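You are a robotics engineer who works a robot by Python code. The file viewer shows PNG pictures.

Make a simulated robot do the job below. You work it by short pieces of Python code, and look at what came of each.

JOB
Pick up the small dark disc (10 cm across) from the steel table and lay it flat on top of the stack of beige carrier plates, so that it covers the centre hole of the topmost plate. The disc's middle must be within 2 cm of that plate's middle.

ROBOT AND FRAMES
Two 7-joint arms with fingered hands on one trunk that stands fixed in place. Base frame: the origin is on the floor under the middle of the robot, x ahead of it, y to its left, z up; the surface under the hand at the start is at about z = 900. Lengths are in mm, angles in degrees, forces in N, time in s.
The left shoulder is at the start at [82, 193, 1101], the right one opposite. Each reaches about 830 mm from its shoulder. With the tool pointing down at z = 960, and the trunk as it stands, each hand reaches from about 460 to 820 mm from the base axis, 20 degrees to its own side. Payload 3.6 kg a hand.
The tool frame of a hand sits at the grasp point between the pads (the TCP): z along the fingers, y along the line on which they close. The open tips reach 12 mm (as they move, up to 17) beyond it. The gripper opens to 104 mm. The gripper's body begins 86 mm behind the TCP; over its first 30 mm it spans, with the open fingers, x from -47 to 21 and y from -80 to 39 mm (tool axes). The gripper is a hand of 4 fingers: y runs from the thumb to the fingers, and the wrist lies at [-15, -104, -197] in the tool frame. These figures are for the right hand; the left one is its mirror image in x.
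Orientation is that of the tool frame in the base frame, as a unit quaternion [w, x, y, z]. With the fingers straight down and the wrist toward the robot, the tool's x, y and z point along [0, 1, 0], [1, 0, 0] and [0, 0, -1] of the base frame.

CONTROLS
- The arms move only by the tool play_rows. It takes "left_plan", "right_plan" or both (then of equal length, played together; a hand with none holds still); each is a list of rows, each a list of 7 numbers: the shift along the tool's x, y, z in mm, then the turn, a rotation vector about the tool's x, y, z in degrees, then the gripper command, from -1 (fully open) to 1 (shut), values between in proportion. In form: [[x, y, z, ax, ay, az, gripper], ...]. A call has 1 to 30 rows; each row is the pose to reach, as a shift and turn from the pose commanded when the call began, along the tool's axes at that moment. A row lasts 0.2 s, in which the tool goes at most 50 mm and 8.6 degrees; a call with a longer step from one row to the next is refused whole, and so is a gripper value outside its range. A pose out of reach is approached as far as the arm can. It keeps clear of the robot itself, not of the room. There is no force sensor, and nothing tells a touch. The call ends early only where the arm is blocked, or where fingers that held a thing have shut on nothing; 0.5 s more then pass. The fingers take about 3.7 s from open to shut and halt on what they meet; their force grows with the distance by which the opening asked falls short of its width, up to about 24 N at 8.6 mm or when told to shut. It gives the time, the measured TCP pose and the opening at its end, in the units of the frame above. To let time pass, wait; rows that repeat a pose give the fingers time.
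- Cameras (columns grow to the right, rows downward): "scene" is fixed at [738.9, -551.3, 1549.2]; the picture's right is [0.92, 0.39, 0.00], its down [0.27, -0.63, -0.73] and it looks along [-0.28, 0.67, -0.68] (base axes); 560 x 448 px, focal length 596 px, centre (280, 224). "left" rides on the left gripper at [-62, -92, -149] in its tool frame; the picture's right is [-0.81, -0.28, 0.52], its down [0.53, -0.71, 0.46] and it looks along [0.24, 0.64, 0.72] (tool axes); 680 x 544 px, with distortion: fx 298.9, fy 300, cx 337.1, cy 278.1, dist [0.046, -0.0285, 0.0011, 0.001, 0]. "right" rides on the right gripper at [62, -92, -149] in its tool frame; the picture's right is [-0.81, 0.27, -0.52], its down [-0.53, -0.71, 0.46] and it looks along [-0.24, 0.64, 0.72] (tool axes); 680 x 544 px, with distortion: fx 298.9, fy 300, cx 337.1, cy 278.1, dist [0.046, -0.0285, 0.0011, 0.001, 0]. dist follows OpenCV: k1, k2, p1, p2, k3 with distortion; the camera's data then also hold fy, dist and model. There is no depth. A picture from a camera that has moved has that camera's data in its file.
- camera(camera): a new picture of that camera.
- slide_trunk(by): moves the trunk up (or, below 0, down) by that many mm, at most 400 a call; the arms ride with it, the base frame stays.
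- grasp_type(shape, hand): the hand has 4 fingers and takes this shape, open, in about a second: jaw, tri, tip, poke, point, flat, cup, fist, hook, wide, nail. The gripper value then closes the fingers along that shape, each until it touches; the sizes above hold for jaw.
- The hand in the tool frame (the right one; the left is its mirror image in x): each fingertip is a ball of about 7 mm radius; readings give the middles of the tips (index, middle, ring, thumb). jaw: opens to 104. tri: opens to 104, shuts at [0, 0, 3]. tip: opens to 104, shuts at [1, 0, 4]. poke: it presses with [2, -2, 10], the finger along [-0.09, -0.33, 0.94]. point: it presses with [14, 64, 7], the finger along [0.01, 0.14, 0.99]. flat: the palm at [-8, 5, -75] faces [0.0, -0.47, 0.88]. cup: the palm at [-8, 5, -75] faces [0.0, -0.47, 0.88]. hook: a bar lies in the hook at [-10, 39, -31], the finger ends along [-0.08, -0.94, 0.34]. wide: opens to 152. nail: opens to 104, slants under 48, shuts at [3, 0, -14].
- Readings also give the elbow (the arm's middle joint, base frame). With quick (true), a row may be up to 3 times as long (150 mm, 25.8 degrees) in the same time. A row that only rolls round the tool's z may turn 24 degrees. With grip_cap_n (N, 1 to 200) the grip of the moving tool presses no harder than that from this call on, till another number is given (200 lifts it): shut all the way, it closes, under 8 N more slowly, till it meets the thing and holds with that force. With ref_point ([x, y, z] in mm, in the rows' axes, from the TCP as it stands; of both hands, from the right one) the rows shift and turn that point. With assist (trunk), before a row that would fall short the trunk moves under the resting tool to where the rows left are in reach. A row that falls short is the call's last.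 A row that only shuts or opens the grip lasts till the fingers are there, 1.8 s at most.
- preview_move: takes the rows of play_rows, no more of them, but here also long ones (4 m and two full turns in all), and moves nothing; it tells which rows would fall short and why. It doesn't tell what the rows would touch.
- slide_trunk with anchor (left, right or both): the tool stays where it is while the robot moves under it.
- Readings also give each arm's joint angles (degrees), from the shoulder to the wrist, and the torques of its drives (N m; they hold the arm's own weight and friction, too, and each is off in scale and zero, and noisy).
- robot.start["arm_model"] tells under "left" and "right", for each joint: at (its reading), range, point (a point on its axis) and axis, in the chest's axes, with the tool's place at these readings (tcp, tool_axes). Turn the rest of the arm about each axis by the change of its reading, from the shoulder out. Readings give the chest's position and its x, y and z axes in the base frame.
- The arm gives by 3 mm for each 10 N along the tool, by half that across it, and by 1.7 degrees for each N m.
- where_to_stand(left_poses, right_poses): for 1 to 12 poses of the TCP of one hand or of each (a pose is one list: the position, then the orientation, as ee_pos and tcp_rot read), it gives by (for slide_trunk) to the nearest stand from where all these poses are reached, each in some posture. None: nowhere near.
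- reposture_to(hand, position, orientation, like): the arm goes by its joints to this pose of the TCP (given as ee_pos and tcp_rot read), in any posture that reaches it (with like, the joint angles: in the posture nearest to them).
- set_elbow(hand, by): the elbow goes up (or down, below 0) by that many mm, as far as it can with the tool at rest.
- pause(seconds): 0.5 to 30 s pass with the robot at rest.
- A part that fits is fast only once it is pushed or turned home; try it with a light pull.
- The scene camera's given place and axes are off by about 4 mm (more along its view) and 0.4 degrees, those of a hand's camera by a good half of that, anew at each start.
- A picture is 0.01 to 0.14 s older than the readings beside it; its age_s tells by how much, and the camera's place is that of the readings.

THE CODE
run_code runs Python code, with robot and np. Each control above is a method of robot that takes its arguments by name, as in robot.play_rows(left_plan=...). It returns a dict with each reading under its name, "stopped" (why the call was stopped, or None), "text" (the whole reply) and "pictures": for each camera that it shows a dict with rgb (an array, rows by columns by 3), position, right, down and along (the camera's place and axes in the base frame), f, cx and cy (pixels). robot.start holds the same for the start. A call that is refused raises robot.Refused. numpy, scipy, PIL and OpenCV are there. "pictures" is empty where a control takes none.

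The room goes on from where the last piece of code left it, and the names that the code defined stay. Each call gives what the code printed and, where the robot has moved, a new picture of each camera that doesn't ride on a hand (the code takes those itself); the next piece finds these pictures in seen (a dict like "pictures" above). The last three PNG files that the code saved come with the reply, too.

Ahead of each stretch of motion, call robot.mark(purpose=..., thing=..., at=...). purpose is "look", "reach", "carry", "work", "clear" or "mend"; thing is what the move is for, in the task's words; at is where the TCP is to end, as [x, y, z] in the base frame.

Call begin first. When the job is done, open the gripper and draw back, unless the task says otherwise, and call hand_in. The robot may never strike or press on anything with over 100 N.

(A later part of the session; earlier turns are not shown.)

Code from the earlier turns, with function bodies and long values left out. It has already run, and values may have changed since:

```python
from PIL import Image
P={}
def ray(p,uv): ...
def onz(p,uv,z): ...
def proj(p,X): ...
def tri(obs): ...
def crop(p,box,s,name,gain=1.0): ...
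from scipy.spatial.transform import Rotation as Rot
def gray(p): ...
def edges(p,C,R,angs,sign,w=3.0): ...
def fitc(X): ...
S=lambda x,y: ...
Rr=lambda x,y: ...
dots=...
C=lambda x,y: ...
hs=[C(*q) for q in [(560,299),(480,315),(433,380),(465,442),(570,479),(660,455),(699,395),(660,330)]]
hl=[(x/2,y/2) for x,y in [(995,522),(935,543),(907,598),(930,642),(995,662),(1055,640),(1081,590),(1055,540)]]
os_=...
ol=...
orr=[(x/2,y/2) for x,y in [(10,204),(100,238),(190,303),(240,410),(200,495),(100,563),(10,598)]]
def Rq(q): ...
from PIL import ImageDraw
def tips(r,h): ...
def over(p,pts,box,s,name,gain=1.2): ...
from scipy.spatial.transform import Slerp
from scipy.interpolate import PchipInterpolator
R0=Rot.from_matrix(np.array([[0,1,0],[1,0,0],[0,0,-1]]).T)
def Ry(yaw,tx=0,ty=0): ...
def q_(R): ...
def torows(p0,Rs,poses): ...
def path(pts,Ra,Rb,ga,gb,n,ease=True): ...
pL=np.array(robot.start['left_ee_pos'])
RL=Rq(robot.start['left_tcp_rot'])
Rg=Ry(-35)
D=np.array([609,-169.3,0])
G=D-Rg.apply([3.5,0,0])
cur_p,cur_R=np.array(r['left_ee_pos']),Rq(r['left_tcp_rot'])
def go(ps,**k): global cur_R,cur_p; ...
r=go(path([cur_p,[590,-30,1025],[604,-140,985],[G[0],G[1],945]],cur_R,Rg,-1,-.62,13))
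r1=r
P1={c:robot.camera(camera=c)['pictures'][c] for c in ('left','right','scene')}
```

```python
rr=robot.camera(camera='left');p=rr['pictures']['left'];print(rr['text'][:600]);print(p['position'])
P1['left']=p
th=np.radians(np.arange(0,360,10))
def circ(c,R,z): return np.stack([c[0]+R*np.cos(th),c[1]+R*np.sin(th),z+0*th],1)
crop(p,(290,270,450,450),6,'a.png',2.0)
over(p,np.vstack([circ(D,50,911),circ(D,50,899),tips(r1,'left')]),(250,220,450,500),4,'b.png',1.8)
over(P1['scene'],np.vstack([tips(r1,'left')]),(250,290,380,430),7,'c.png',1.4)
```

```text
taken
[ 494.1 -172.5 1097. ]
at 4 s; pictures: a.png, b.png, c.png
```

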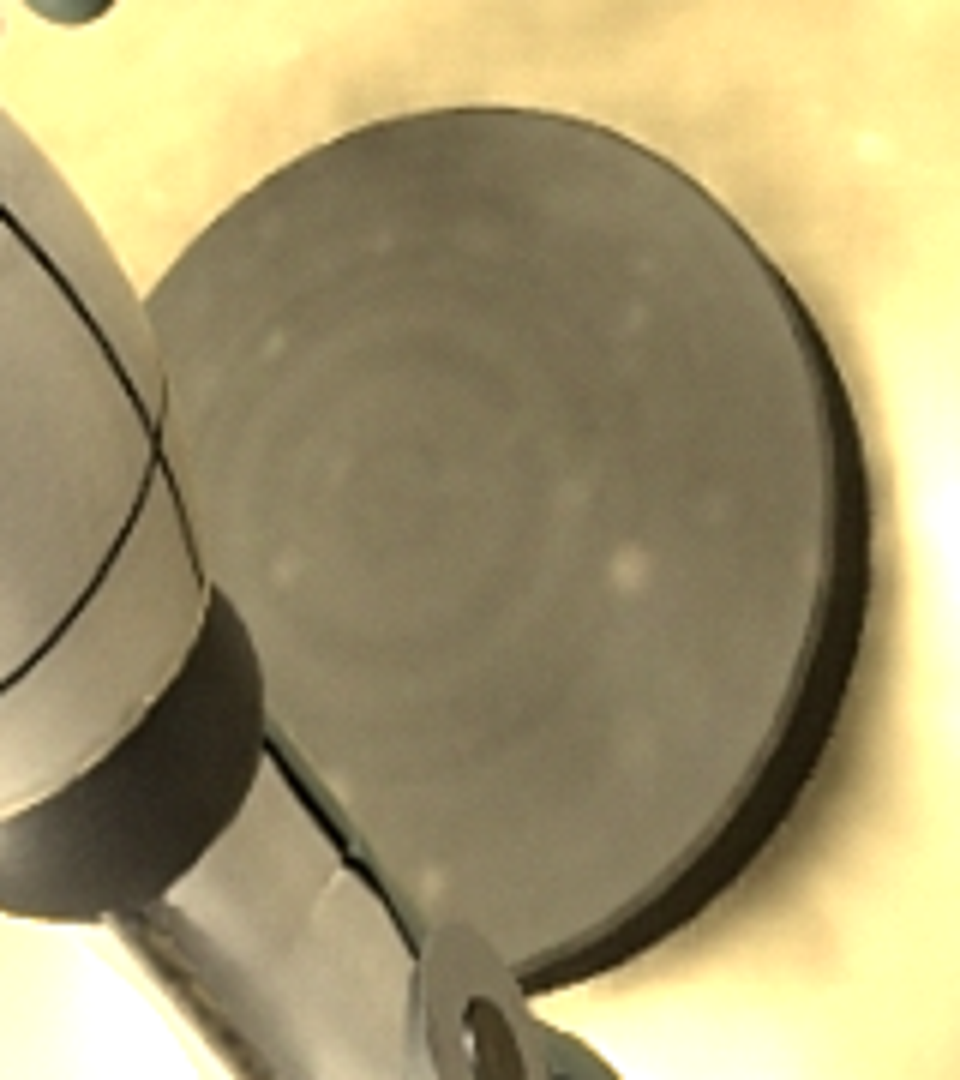

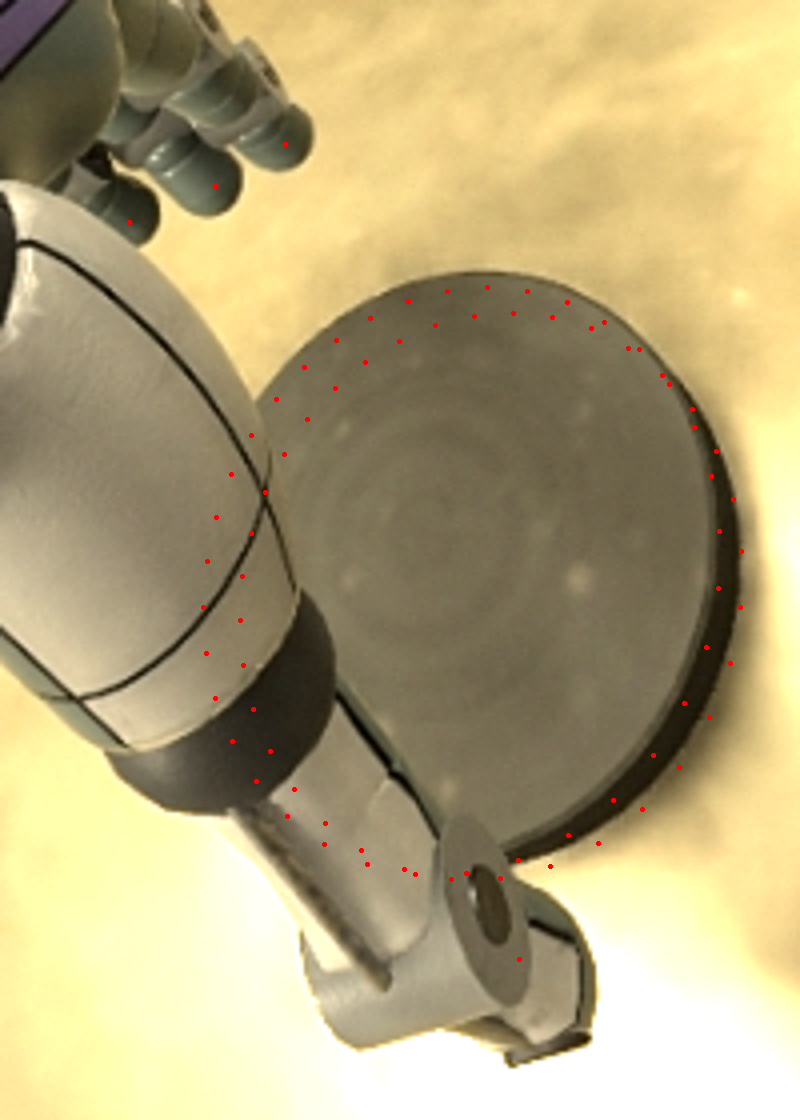

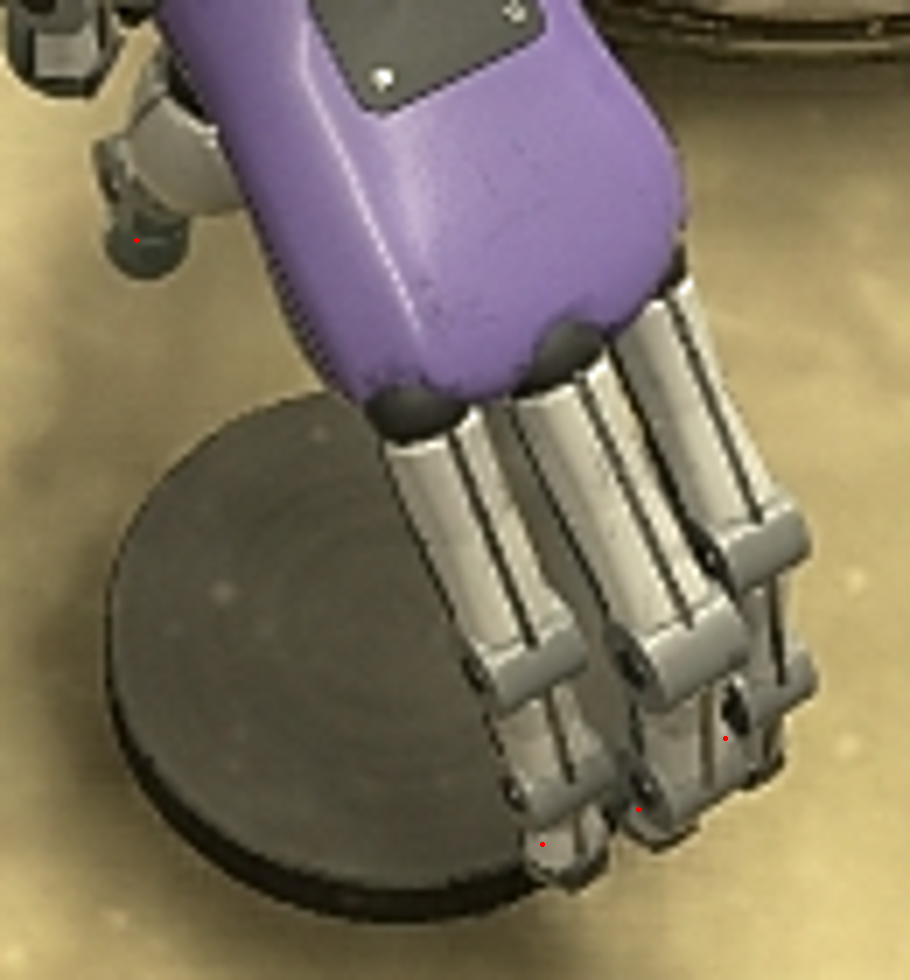

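```python
L=lambda x,y:(290+x/6,270+y/6)
lt=[L(*q) for q in [(150,295),(230,205),(340,137),(480,106),(600,125),(700,187),(780,290),(822,390),(836,500),(820,630),(760,780),(680,880),(600,940),(530,975)]]
lb=[L(*q) for q in [(850,400),(873,540),(855,670),(800,790),(720,895),(630,960),(540,993)]]
for z in (906,908,910,912,914): print(z,fitc(onz(p,lt,z)))
for z in (896,898,900,902):
    X=onz(p,lb,z);print(z,fitc(X))
for (a,b),c in zip([dots[0],dots[1],dots[4],dots[5]],[(628,567),(431,885),(273,345),(285,570)]):
    print(tri([(P['scene'],S(*a)),(P['right'],Rr(*b)),(p,L(*c))]), tri([(P['scene'],S(*a)),(p,L(*c))])[0])
print('screw',tri([(P['left'],(453.7,193)),(p,(123,491.7))]),tri([(P['left'],(453.7,193)),(p,(123,491.7)),(P['scene'],(467.3,296.3)),(P['right'],(136.7,168.5))]))
print('spot',tri([(p,(441.7,209.7)),(P['right'],(298.3,371.3))]))
```

```text
906 (array([ 614.9, -170.5,   52.8]), np.float64(0.17))
908 (array([ 613.6, -170.5,   52.3]), np.float64(0.17))
910 (array([ 612.4, -170.6,   51.7]), np.float64(0.17))
912 (array([ 611.1, -170.6,   51.2]), np.float64(0.17))
914 (array([ 609.8, -170.6,   50.6]), np.float64(0.16))
896 (array([ 612.8, -171. ,   51.6]), np.float64(0.12))
898 (array([ 611.6, -171. ,   51.1]), np.float64(0.12))
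900 (array([ 610.4, -171. ,   50.6]), np.float64(0.12))
902 (array([ 609.2, -171. ,   50.1]), np.float64(0.12))
(array([ 580.92288879, -176.17182929,  912.28739718]), [np.float64(2.133390833890206), np.float64(2.5212915697394362), np.float64(1.422025306948013)]) [ 582.1073002  -176.42518071  913.69270801]
(array([ 584.32606403, -138.60903921,  911.77242587]), [np.float64(2.1771488288303873), np.float64(2.804814254231082), np.float64(0.9796436433280694)]) [ 585.56279756 -138.24685916  912.59946015]
(array([ 636.67919285, -178.34845976,  912.57734001]), [np.float64(2.0194351398804584), np.float64(2.8638630102066664), np.float64(1.4668783158245358)]) [ 637.9946105  -178.4557255   913.79625652]
(array([ 618.47819933, -156.28464966,  912.51544365]), [np.float64(2.159865581524502), np.float64(2.931537007218248), np.float64(1.3077391299650427)]) [ 619.8120491  -156.19303734  913.61094157]
screw (array([765.33763174,  46.71813996, 905.14257331]), [np.float64(0.15514049481654918), np.float64(0.15514049481658765)]) (array([767.85834063,  48.09445099, 902.3568476 ]), [np.float64(2.1403083681590775), np.float64(1.1325832808042182), np.float64(3.1632614316703562), np.float64(3.5559506197202073)])
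spot (array([ 606.87925339, -297.57732322,  910.52667678]), [np.float64(0.6996993238788548), np.float64(0.6996993238790282)])
at 4 s; pictures: none, as the robot has not moved
```

```python
cur_p,cur_R=np.array(r1['left_ee_pos']),Rq(r1['left_tcp_rot'])
Rg=Ry(-35,-0.8,0)
D=np.array([610.5,-170.3,911.0])
G=D-Rg.apply([3.5,0,0])
robot.mark(purpose='reach',thing='small dark disc',at=[float(x) for x in G])
ps=path([cur_p,G],cur_R,Rg,-.62,-.55,4)
ps+=[(G,Rg,1.0)]
r=go(ps);r2=r
P2={c:robot.camera(camera=c)['pictures'][c] for c in ('left','right','scene')}
crop(P2['left'],(250,220,480,510),4,'a.png',1.6)
crop(P2['scene'],(240,300,380,448),6,'b.png',1.4)
```

```text
None
time: 6.7
left_ee_pos: [608.0, -172.3, 911.2]
left_tcp_rot: [0.008, 0.887, 0.461, 0.003]
left_opening: 97.0
left_shape: wide
left_fingertips: [[-5.8, 55.8, 3.4], [12.0, 55.0, 3.9], [26.7, 50.4, -0.3], [0.2, -54.9, 3.0]]
left_joint angles: [117.9, -1.3, -81.5, 66.9, 61.0, -64.2, 36.1]
left_joint torques: [13.97, -1.02, 5.38, 0.89, -0.21, 0.6, -0.02]
left_elbow: [391.8, 157.1, 1078.8]
left joints allow a turn about the tool's z of: [50.0, -60.0]
trunk travel left (down, up): [-333.0, 203.0]
chest position: [63.8, 0.8, 1111.5]
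chest axes: [[0.8427, -0.0001, -0.5384], [0.0, 1.0, -0.0001], [0.5384, 0.0001, 0.8427]]
cmd [ 608.5 -173.2  911. ] rot err [-0.17 -0.12  0.07]
tips [[ 650.4 -209.1  908.8]
 [ 660.  -194.1  908.2]
 [ 664.6 -179.4  912.3]
 [ 563.2 -140.6  907.3]]
at 7 s; pictures: scene, a.png, b.png
```

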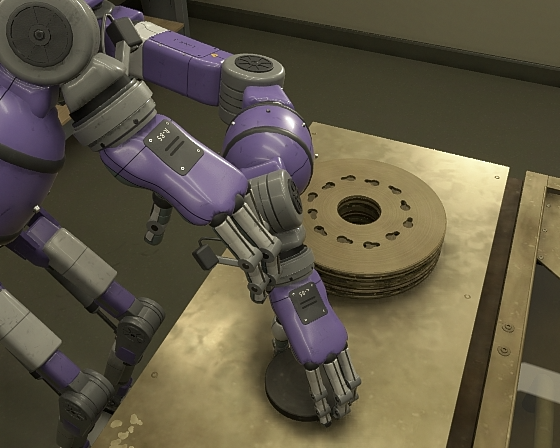

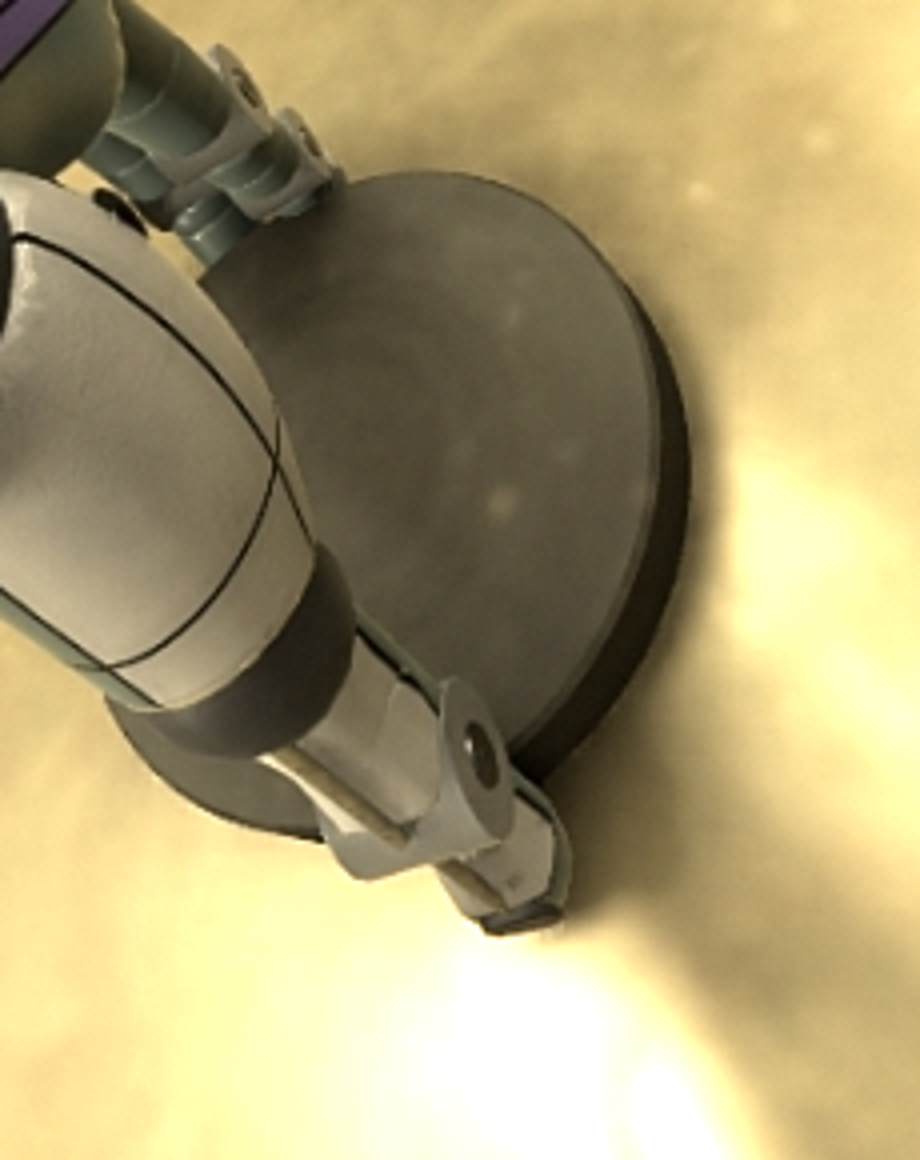

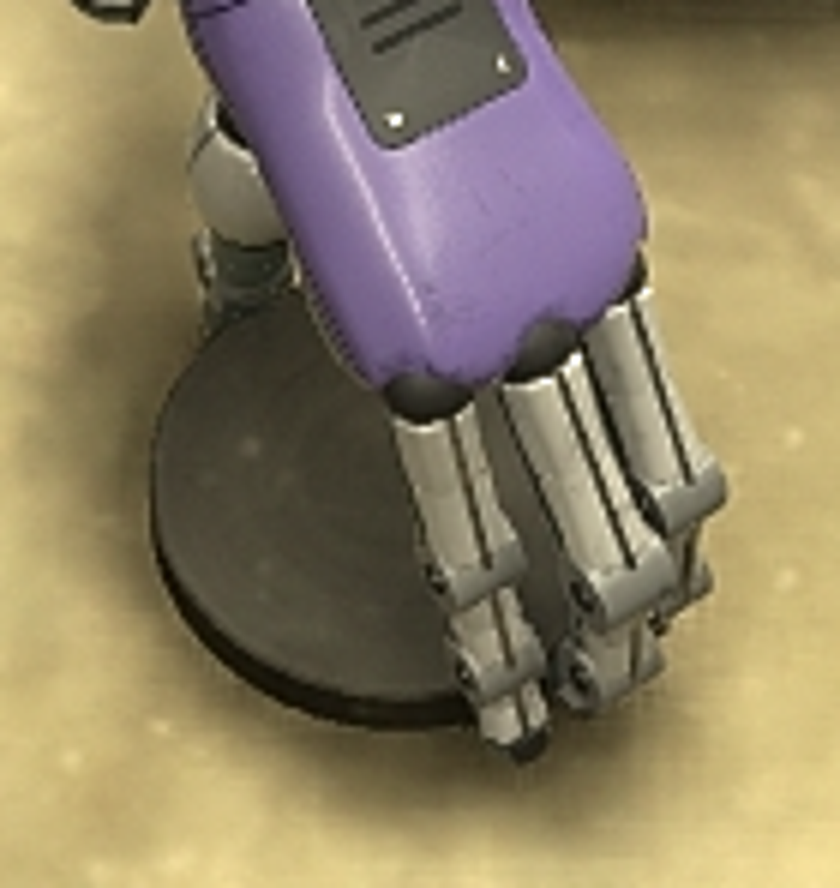

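```python
T=np.array([588.5,97.3,962.0])
Gp=T-Rg.apply([3.5,0.5,0]);Gp[2]=973
robot.mark(purpose='carry',thing='small dark disc',at=[float(x) for x in Gp])
cur_p=np.array([608.2,-172.7,911.1])
c0=cur_p.copy()
r=go([(c0+[0,0,h],Rg,1.0) for h in (4,12,24,36)]);r3=r
dt=np.abs(np.array(r['left_fingertips'])-np.array(r2['left_fingertips'])).max()
p3=robot.camera(camera='left')['pictures']['left']
def mask(p): return gray(p)[255:400,340:430]<85
print('tip change',dt,'mask',mask(P2['left']).sum(),mask(p3).sum(),(mask(P2['left'])^mask(p3)).sum())
ok=r['stopped'] is None and abs(r['left_opening']-97)<1.5 and dt<2.5 and mask(p3).sum()>.8*mask(P2['left']).sum()
crop(p3,(250,220,480,510),4,'a.png',1.6)
if ok:
    ps=path([cur_p,[606,-150,983],[602,-95,1003],[594,20,1006],[Gp[0],Gp[1],993]],Rg,Rg,1,1,12)
    r=go(ps);r4=r
    P4={c:robot.camera(camera=c)['pictures'][c] for c in ('left','right','scene')}
    crop(P4['left'],(200,100,680,544),3,'b.png',1.3)
    crop(P4['scene'],(265,100,460,315),5,'c.png',1.2)
```

```text
None
time: 7.9
left_ee_pos: [607.7, -172.0, 947.7]
left_tcp_rot: [0.009, 0.888, 0.46, 0.003]
left_opening: 95.7
left_shape: wide
left_fingertips: [[-5.8, 55.8, 3.4], [11.4, 55.3, 3.4], [28.3, 50.2, 0.0], [-0.2, -55.2, 3.2]]
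left_joint angles: [121.0, -1.7, -78.8, 66.4, 63.2, -67.4, 34.7]
left_joint torques: [16.59, -0.72, 6.97, 0.27, -0.28, 0.7, -0.08]
left_elbow: [395.6, 154.3, 1099.8]
left joints allow a turn about the tool's z of: [50.0, -50.0]
trunk travel left (down, up): [-333.0, 203.0]
chest position: [64.2, 0.6, 1111.5]
chest axes: [[0.8425, 0.0, -0.5387], [0.0, 1.0, 0.0001], [0.5387, 0.0, 0.8425]]
cmd [ 608.2 -172.7  947.1] rot err [-0.27 -0.17  0.23]
tips [[ 650.  -209.   945.4]
 [ 659.5 -194.6  945.3]
 [ 665.  -177.8  948.6]
 [ 562.5 -140.4  943.5]]
tip change 1.6000000000000014 mask 11382 10894 1228
None
time: 10.7
left_ee_pos: [585.8, 96.0, 992.6]
left_tcp_rot: [0.009, 0.888, 0.46, 0.003]
left_opening: 96.4
left_shape: wide
left_fingertips: [[-5.8, 55.8, 3.4], [11.3, 54.8, 4.2], [26.9, 50.1, 1.3], [-0.3, -55.2, 3.9]]
left_joint angles: [118.6, 42.3, -69.1, 99.1, 76.7, -72.8, 20.9]
left_joint torques: [14.18, 0.26, 8.1, -0.13, -0.06, 0.78, -0.01]
left_elbow: [330.1, 384.1, 1096.5]
left joints allow a turn about the tool's z of: [100.0, -160.0]
trunk travel left (down, up): [-333.0, 203.0]
chest position: [64.0, -0.7, 1113.8]
chest axes: [[0.8437, 0.0, -0.5367], [0.0, 1.0, 0.0], [0.5367, 0.0, 0.8437]]
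cmd [586.1  94.7 993. ] rot err [-0.27 -0.17  0.23]
tips [[628.1  59.  990.3]
 [637.1  73.6 989.4]
 [642.3  89.1 992.2]
 [540.6 127.5 987.7]]
at 11 s; pictures: scene, a.png, b.png, c.png
```

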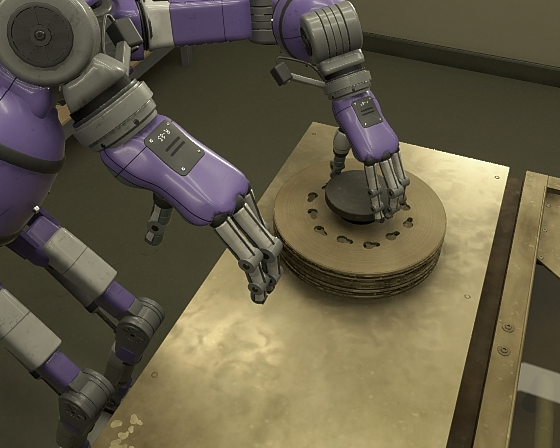

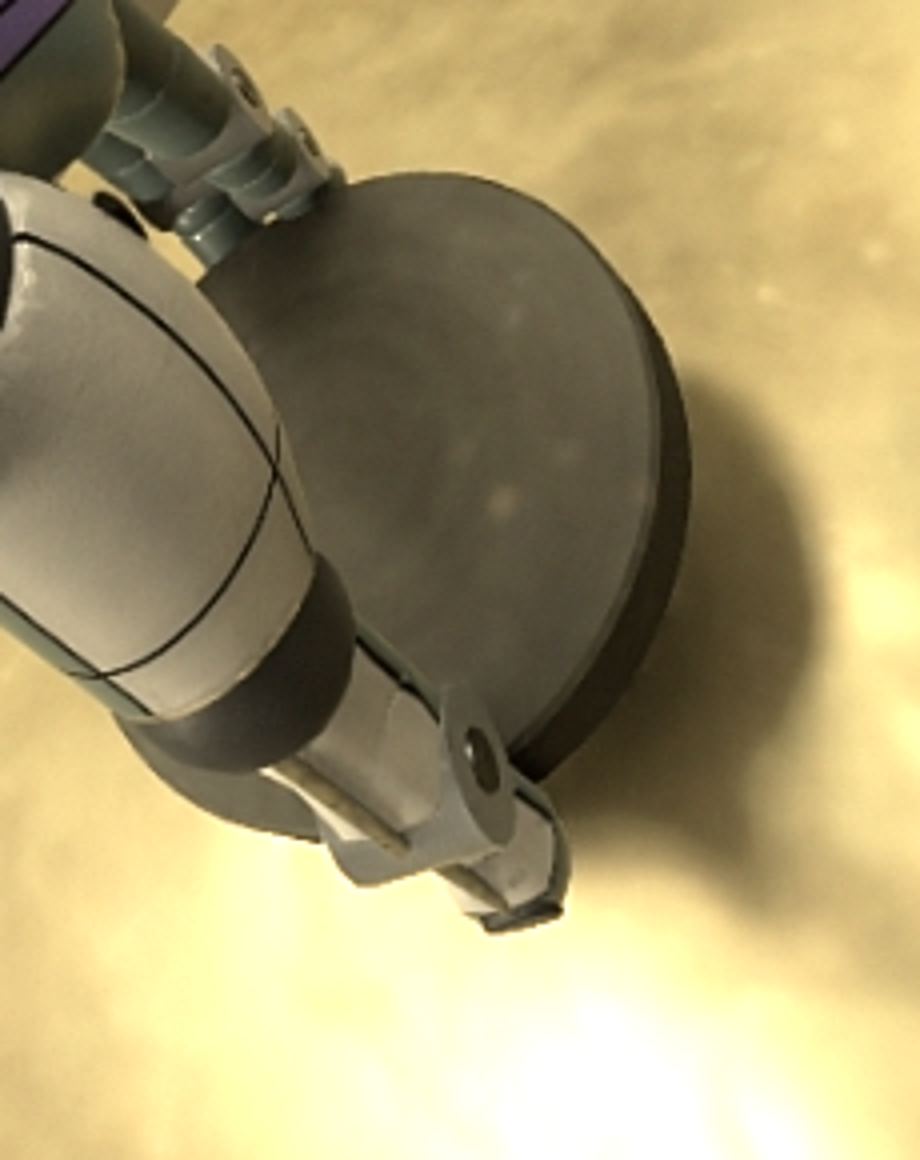

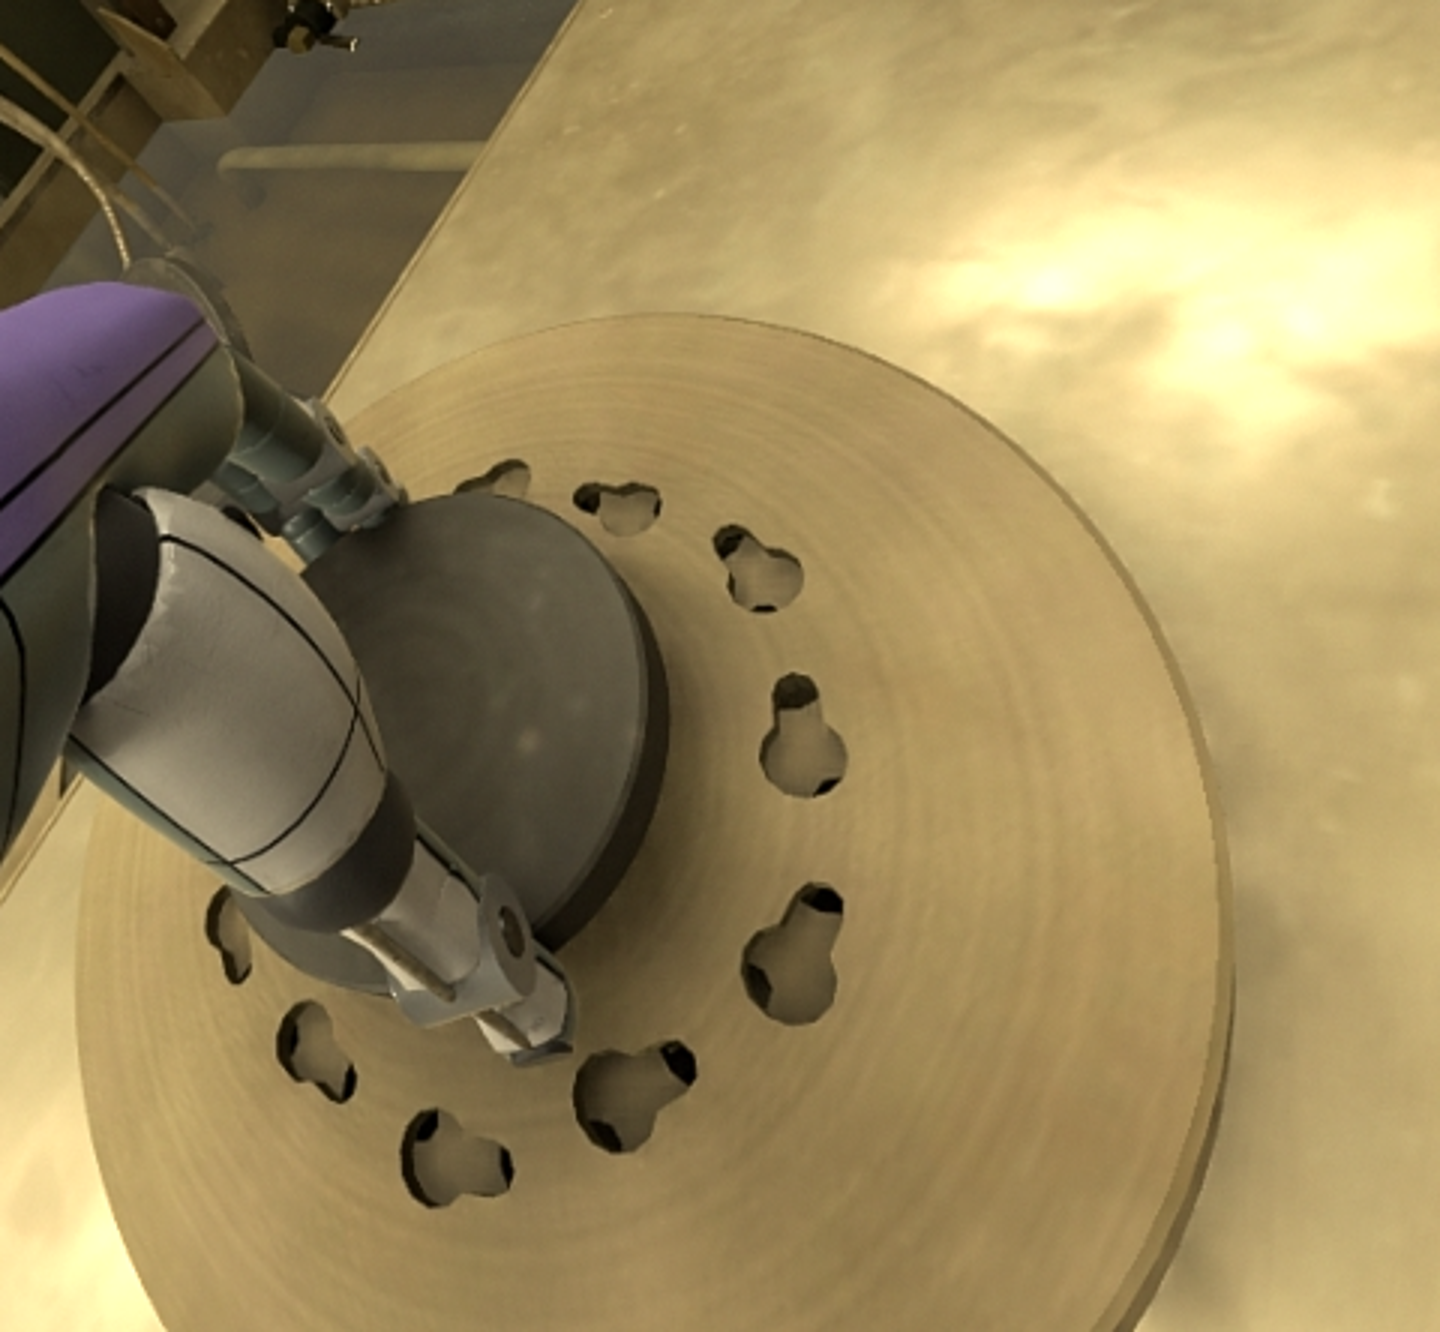

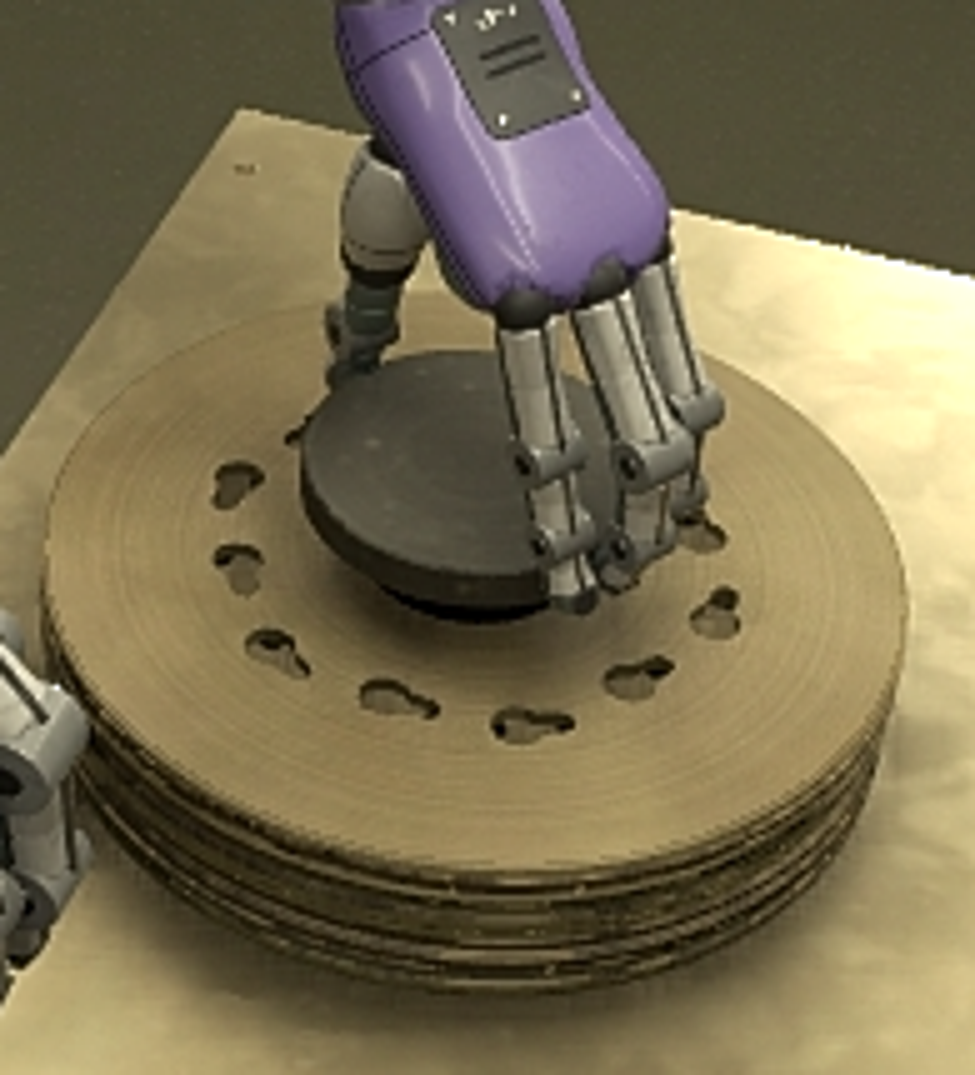

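```python
pl,psn=P4['left'],P4['scene']
B=lambda x,y:(200+x/3,100+y/3); C5=lambda x,y:(265+x/5,100+y/5)
ol4=[B(*q) for q in [(400,385),(530,333),(670,313),(800,332),(950,400),(1060,497),(1150,640),(1205,800),(1219,960),(1190,1150),(1115,1320),(165,1325),(100,1160),(75,980),(92,840)]]
dl4=[B(*q) for q in [(305,570),(410,502),(480,493),(560,517),(615,575),(645,670),(640,770),(605,860),(545,922),(380,995),(300,970),(250,925)]]
ds4=[C5(*q) for q in [(390,361),(465,350),(580,380),(330,400),(303,455),(330,515),(400,560),(480,577),(540,573)]]
for z in (958,960,962,964,966): print(z,fitc(onz(pl,ol4,z)),fitc(onz(P['left'],ol,z)),fitc(onz(psn,os_,z)),fitc(onz(psn,hs,z)))
for z in (990,992,994,996): print(z,fitc(onz(pl,dl4,z)),fitc(onz(psn,ds4,z)))
print('dot',tri([(pl,B(528,740)),(psn,C5(374,442))]))
for a,b in [((803,757),(268,645)),((789,972),(238,562)),((767,579),(383,696)),((630,509),(516,726))]:
    print(tri([(pl,B(*a)),(psn,C5(*b))]))
```

```text
958 (array([590.1,  97.8, 128.5]), np.float64(0.64)) (array([589.5,  97.4, 127.1]), np.float64(1.14)) (array([592.3, 102.5, 127.5]), np.float64(1.06)) (array([590.3, 104. ,  33.1]), np.float64(0.39))
960 (array([588.8,  97.9, 127.1]), np.float64(0.63)) (array([588.6,  97.6, 126.2]), np.float64(1.13)) (array([592.8, 100.3, 127.1]), np.float64(1.05)) (array([590.9, 101.8,  33. ]), np.float64(0.39))
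962 (array([587.5,  97.9, 125.7]), np.float64(0.62)) (array([587.7,  97.9, 125.2]), np.float64(1.12)) (array([593.3,  98.1, 126.7]), np.float64(1.05)) (array([591.4,  99.6,  32.9]), np.float64(0.39))
964 (array([586.2,  97.9, 124.3]), np.float64(0.61)) (array([586.8,  98.2, 124.3]), np.float64(1.11)) (array([593.8,  95.9, 126.2]), np.float64(1.05)) (array([591.9,  97.4,  32.8]), np.float64(0.39))
966 (array([584.9,  97.9, 122.9]), np.float64(0.61)) (array([585.9,  98.5, 123.4]), np.float64(1.1)) (array([594.3,  93.7, 125.8]), np.float64(1.04)) (array([592.4,  95.2,  32.7]), np.float64(0.39))
990 (array([590.6,  97.6,  52.3]), np.float64(0.35)) (array([588.8, 105.8,  50.7]), np.float64(0.51))
992 (array([589. ,  97.6,  51.6]), np.float64(0.34)) (array([589.3, 103.5,  50.6]), np.float64(0.51))
994 (array([587.4,  97.7,  50.9]), np.float64(0.34)) (array([589.8, 101.1,  50.4]), np.float64(0.5))
996 (array([585.9,  97.7,  50.2]), np.float64(0.34)) (array([590.4,  98.8,  50.2]), np.float64(0.5))
dot (array([559.36356071,  91.99731457, 996.48538185]), [np.float64(2.0149558217304966), np.float64(2.0149558217304335)])
(array([537.87317538,  63.18688641, 932.9897381 ]), [np.float64(4.217771369648791), np.float64(4.217771369648944)])
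(array([519.46300732, 101.39778473, 929.46054978]), [np.float64(0.897058113114567), np.float64(0.8970581131145667)])
(array([569.45575734,  35.45121038, 945.54427811]), [np.float64(16.70096270421376), np.float64(16.700962704213502)])
(array([609.3043256 ,  30.47025101, 950.10640614]), [np.float64(17.956963872610896), np.float64(17.956963872610903)])
at 11 s; pictures: none, as the robot has not moved
```

```python
for a,b in [((803,757),(238,562)),((789,972),(238,478)),((767,579),(268,645)),((630,509),(383,696))]:
    print(tri([(pl,B(*a)),(psn,C5(*b))]))
c0=cur_p.copy()
robot.mark(purpose='carry',thing='small dark disc',at=[586.3,96.0,971.0])
r=go([(c0+[0.5*h/21.6,0,-h],Rg,1.0) for h in (6,13,18,20.5,21.6)]);r5=r
P5={c:robot.camera(camera=c)['pictures'][c] for c in ('left','scene')}
crop(P5['left'],(200,100,680,544),3,'b.png',1.3)
crop(P5['scene'],(265,100,460,315),5,'c.png',1.2)
```

```text
(array([527.87872956,  67.36912117, 959.93265401]), [np.float64(2.1046183325440437), np.float64(2.1046183325441703)])
(array([514.89922217, 102.50937156, 960.47928285]), [np.float64(1.8877999817186495), np.float64(1.8877999817187132)])
(array([548.75286973,  36.01700385, 961.3998412 ]), [np.float64(2.088871928460632), np.float64(2.0888719284608075)])
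(array([585.91836004,  29.27160411, 961.14565487]), [np.float64(1.7821214217202146), np.float64(1.7821214217201955)])
None
time: 11.9
left_ee_pos: [588.2, 95.5, 971.7]
left_tcp_rot: [0.009, 0.888, 0.46, 0.003]
left_opening: 96.3
left_shape: wide
left_fingertips: [[-4.1, 56.0, 4.4], [12.1, 54.6, 3.8], [26.9, 50.1, 1.3], [-0.3, -55.2, 3.9]]
left_joint angles: [116.1, 42.5, -69.8, 99.5, 74.6, -70.7, 21.1]
left_joint torques: [13.13, 0.85, 7.0, 0.25, -0.07, 0.81, -0.01]
left_elbow: [331.3, 382.1, 1086.0]
left joints allow a turn about the tool's z of: [100.0, -160.0]
trunk travel left (down, up): [-333.0, 203.0]
chest position: [63.9, -0.7, 1113.8]
chest axes: [[0.8438, 0.0, -0.5367], [0.0, 1.0, 0.0], [0.5367, 0.0, 0.8438]]
cmd [586.6  94.7 971.4] rot err [-0.27 -0.17  0.23]
tips [[631.6  59.8 968.4]
 [639.8  73.8 968.9]
 [644.7  88.6 971.3]
 [543.  127.  966.8]]
at 12 s; pictures: scene, b.png, c.png
```

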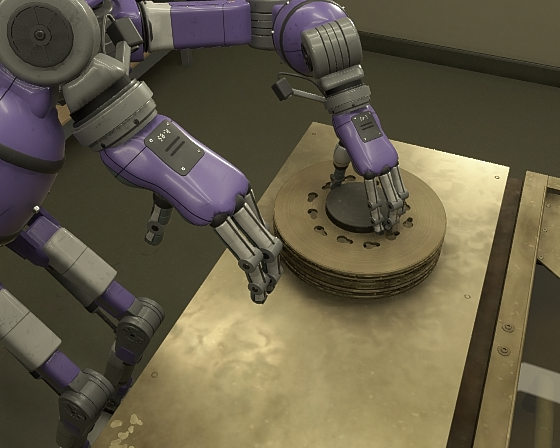

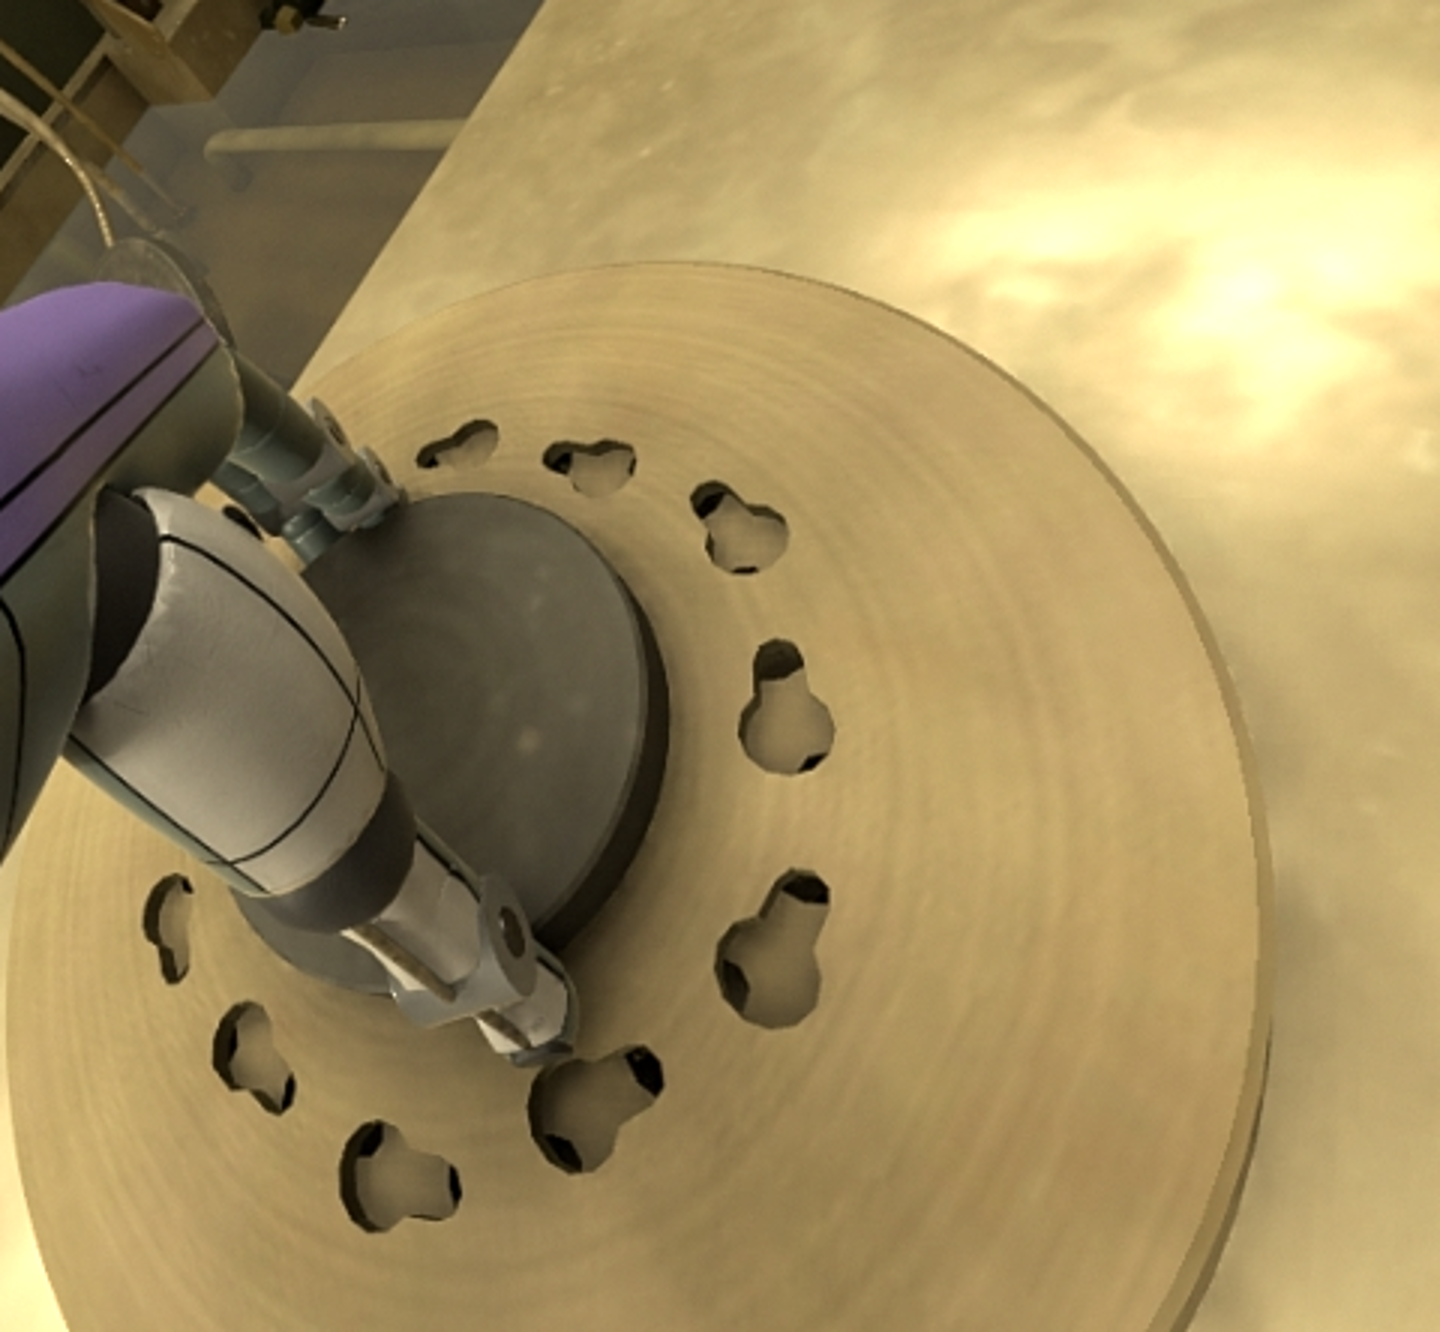

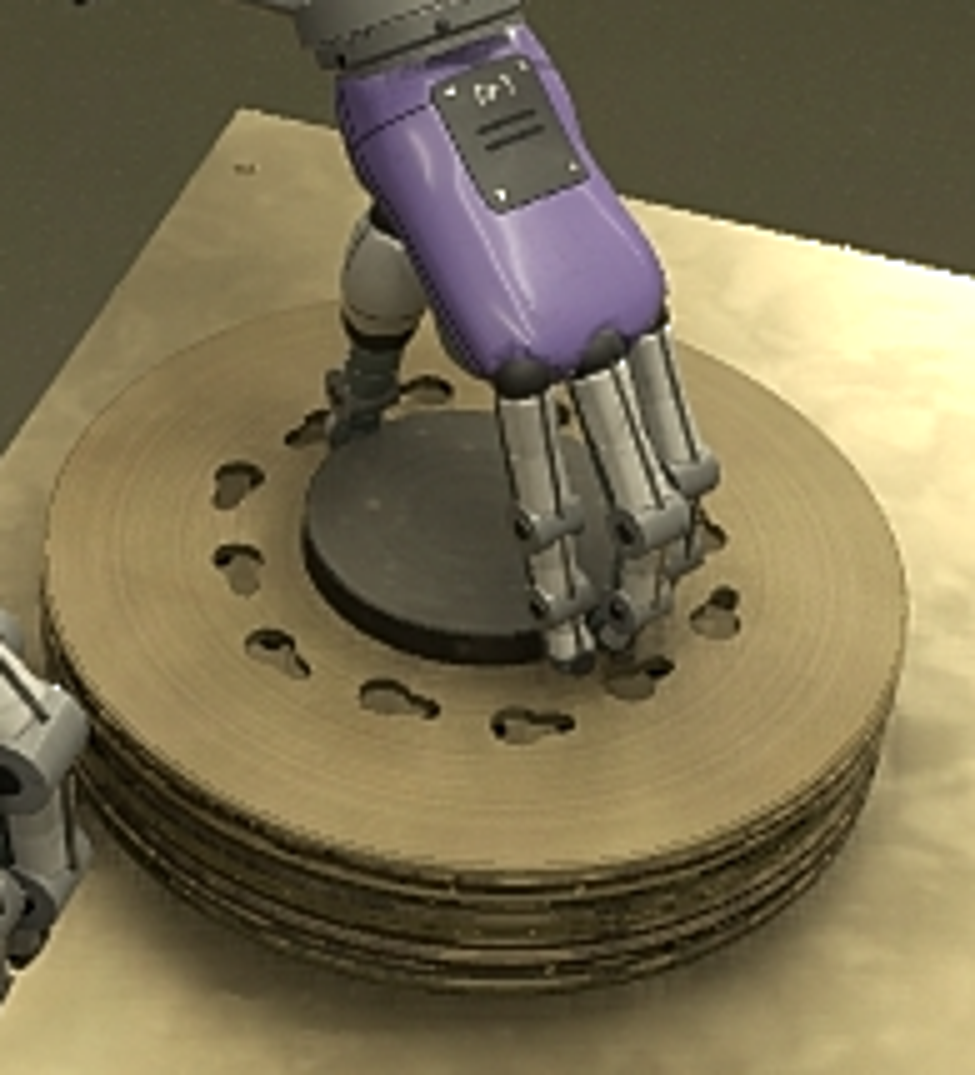

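```python
pl,psn=P5['left'],P5['scene']
print('dot',tri([(pl,B(528,739)),(psn,C5(375,504))]))
for a,b in [((786,732),(238,559)),((768,972),(238,476)),((748,538),(270,644)),((601,468),(384,696)),((474,442),(517,725))]:
    print(tri([(pl,B(*a)),(psn,C5(*b))]))
ol5=[B(*q) for q in [(380,332),(520,280),(670,260),(820,282),(970,352),(1090,465),(1185,610),(1243,780),(1258,960),(1230,1150),(1160,1320),(65,1320),(20,1170),(7,1000),(25,860)]]
for z in (960,962,964): print(z,fitc(onz(pl,ol5,z)))
for z in (972,974,976): print(z,fitc(onz(pl,dl4,z)))
```

```text
dot (array([561.84437439,  90.96699691, 974.58625255]), [np.float64(1.7679250175081382), np.float64(1.7679250175081074)])
(array([527.77732711,  67.98343656, 960.56378402]), [np.float64(1.9646411106719022), np.float64(1.964641110671806)])
(array([514.81693733, 103.09438308, 960.7697103 ]), [np.float64(1.755516697017964), np.float64(1.7555166970179337)])
(array([549.20629258,  36.46704771, 961.51516264]), [np.float64(2.081128966932503), np.float64(2.0811289669326105)])
(array([586.43110848,  29.70980797, 961.03904344]), [np.float64(1.441155151485554), np.float64(1.44115515148565)])
(array([623.98487924,  32.05278791, 961.44241725]), [np.float64(1.9591198929034754), np.float64(1.9591198929034794)])
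960 (array([589.6,  98.2, 127.4]), np.float64(0.88))
962 (array([588.1,  98.2, 125.8]), np.float64(0.87))
964 (array([586.7,  98.2, 124.2]), np.float64(0.86))
972 (array([590.2,  97. ,  51. ]), np.float64(0.34))
974 (array([588.7,  97. ,  50.3]), np.float64(0.34))
976 (array([587.1,  97.1,  49.6]), np.float64(0.33))
at 12 s; pictures: none, as the robot has not moved
```

```python
c1=cur_p+[0,0,-1.8]
E=np.array([560,165,1075.0])
robot.mark(purpose='clear',thing='small dark disc',at=[float(x) for x in E])
ps=[(c1,Rg,1.0),(c1,Rg,-.62)]
ps+=path([c1,c1+[0,0,28],c1+[-8,20,68],E],Rg,Rg,-.62,-.8,7)
r=go(ps);r6=r
P6={c:robot.camera(camera=c)['pictures'][c] for c in ('left','right','scene')}
crop(P6['left'],(200,100,680,544),3,'a.png',1.3)
crop(P6['scene'],(265,145,460,315),6,'b.png',1.2)
Image.fromarray(P6['right']['rgb']).save('c.png')
```

```text
None
time: 15.0
left_ee_pos: [558.9, 165.6, 1075.5]
left_tcp_rot: [0.009, 0.888, 0.46, 0.003]
left_opening: 135.0
left_shape: wide
left_fingertips: [[-6.5, 75.0, -7.0], [11.3, 75.3, -6.5], [27.8, 75.0, -11.1], [0.1, -75.9, -8.2]]
left_joint angles: [125.7, 50.4, -62.7, 98.8, 87.7, -82.0, 13.7]
left_joint torques: [12.21, -0.89, 6.13, -1.44, 0.02, 0.6, -0.05]
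left_elbow: [300.5, 417.5, 1125.4]
left joints allow a turn about the tool's z of: [90.0, -160.0]
trunk travel left (down, up): [-333.0, 203.0]
chest position: [64.6, 0.7, 1112.3]
chest axes: [[0.8428, 0.0, -0.5382], [0.0, 1.0, 0.0], [0.5382, 0.0, 0.8428]]
cmd [ 560.  165. 1075.] rot err [-0.27 -0.17  0.23]
tips [[ 616.3  117.1 1083.9]
 [ 626.8  131.5 1083.4]
 [ 636.   145.2 1087.9]
 [ 496.9  209.6 1082.3]]
at 15 s; pictures: scene, a.png, b.png, c.png
```

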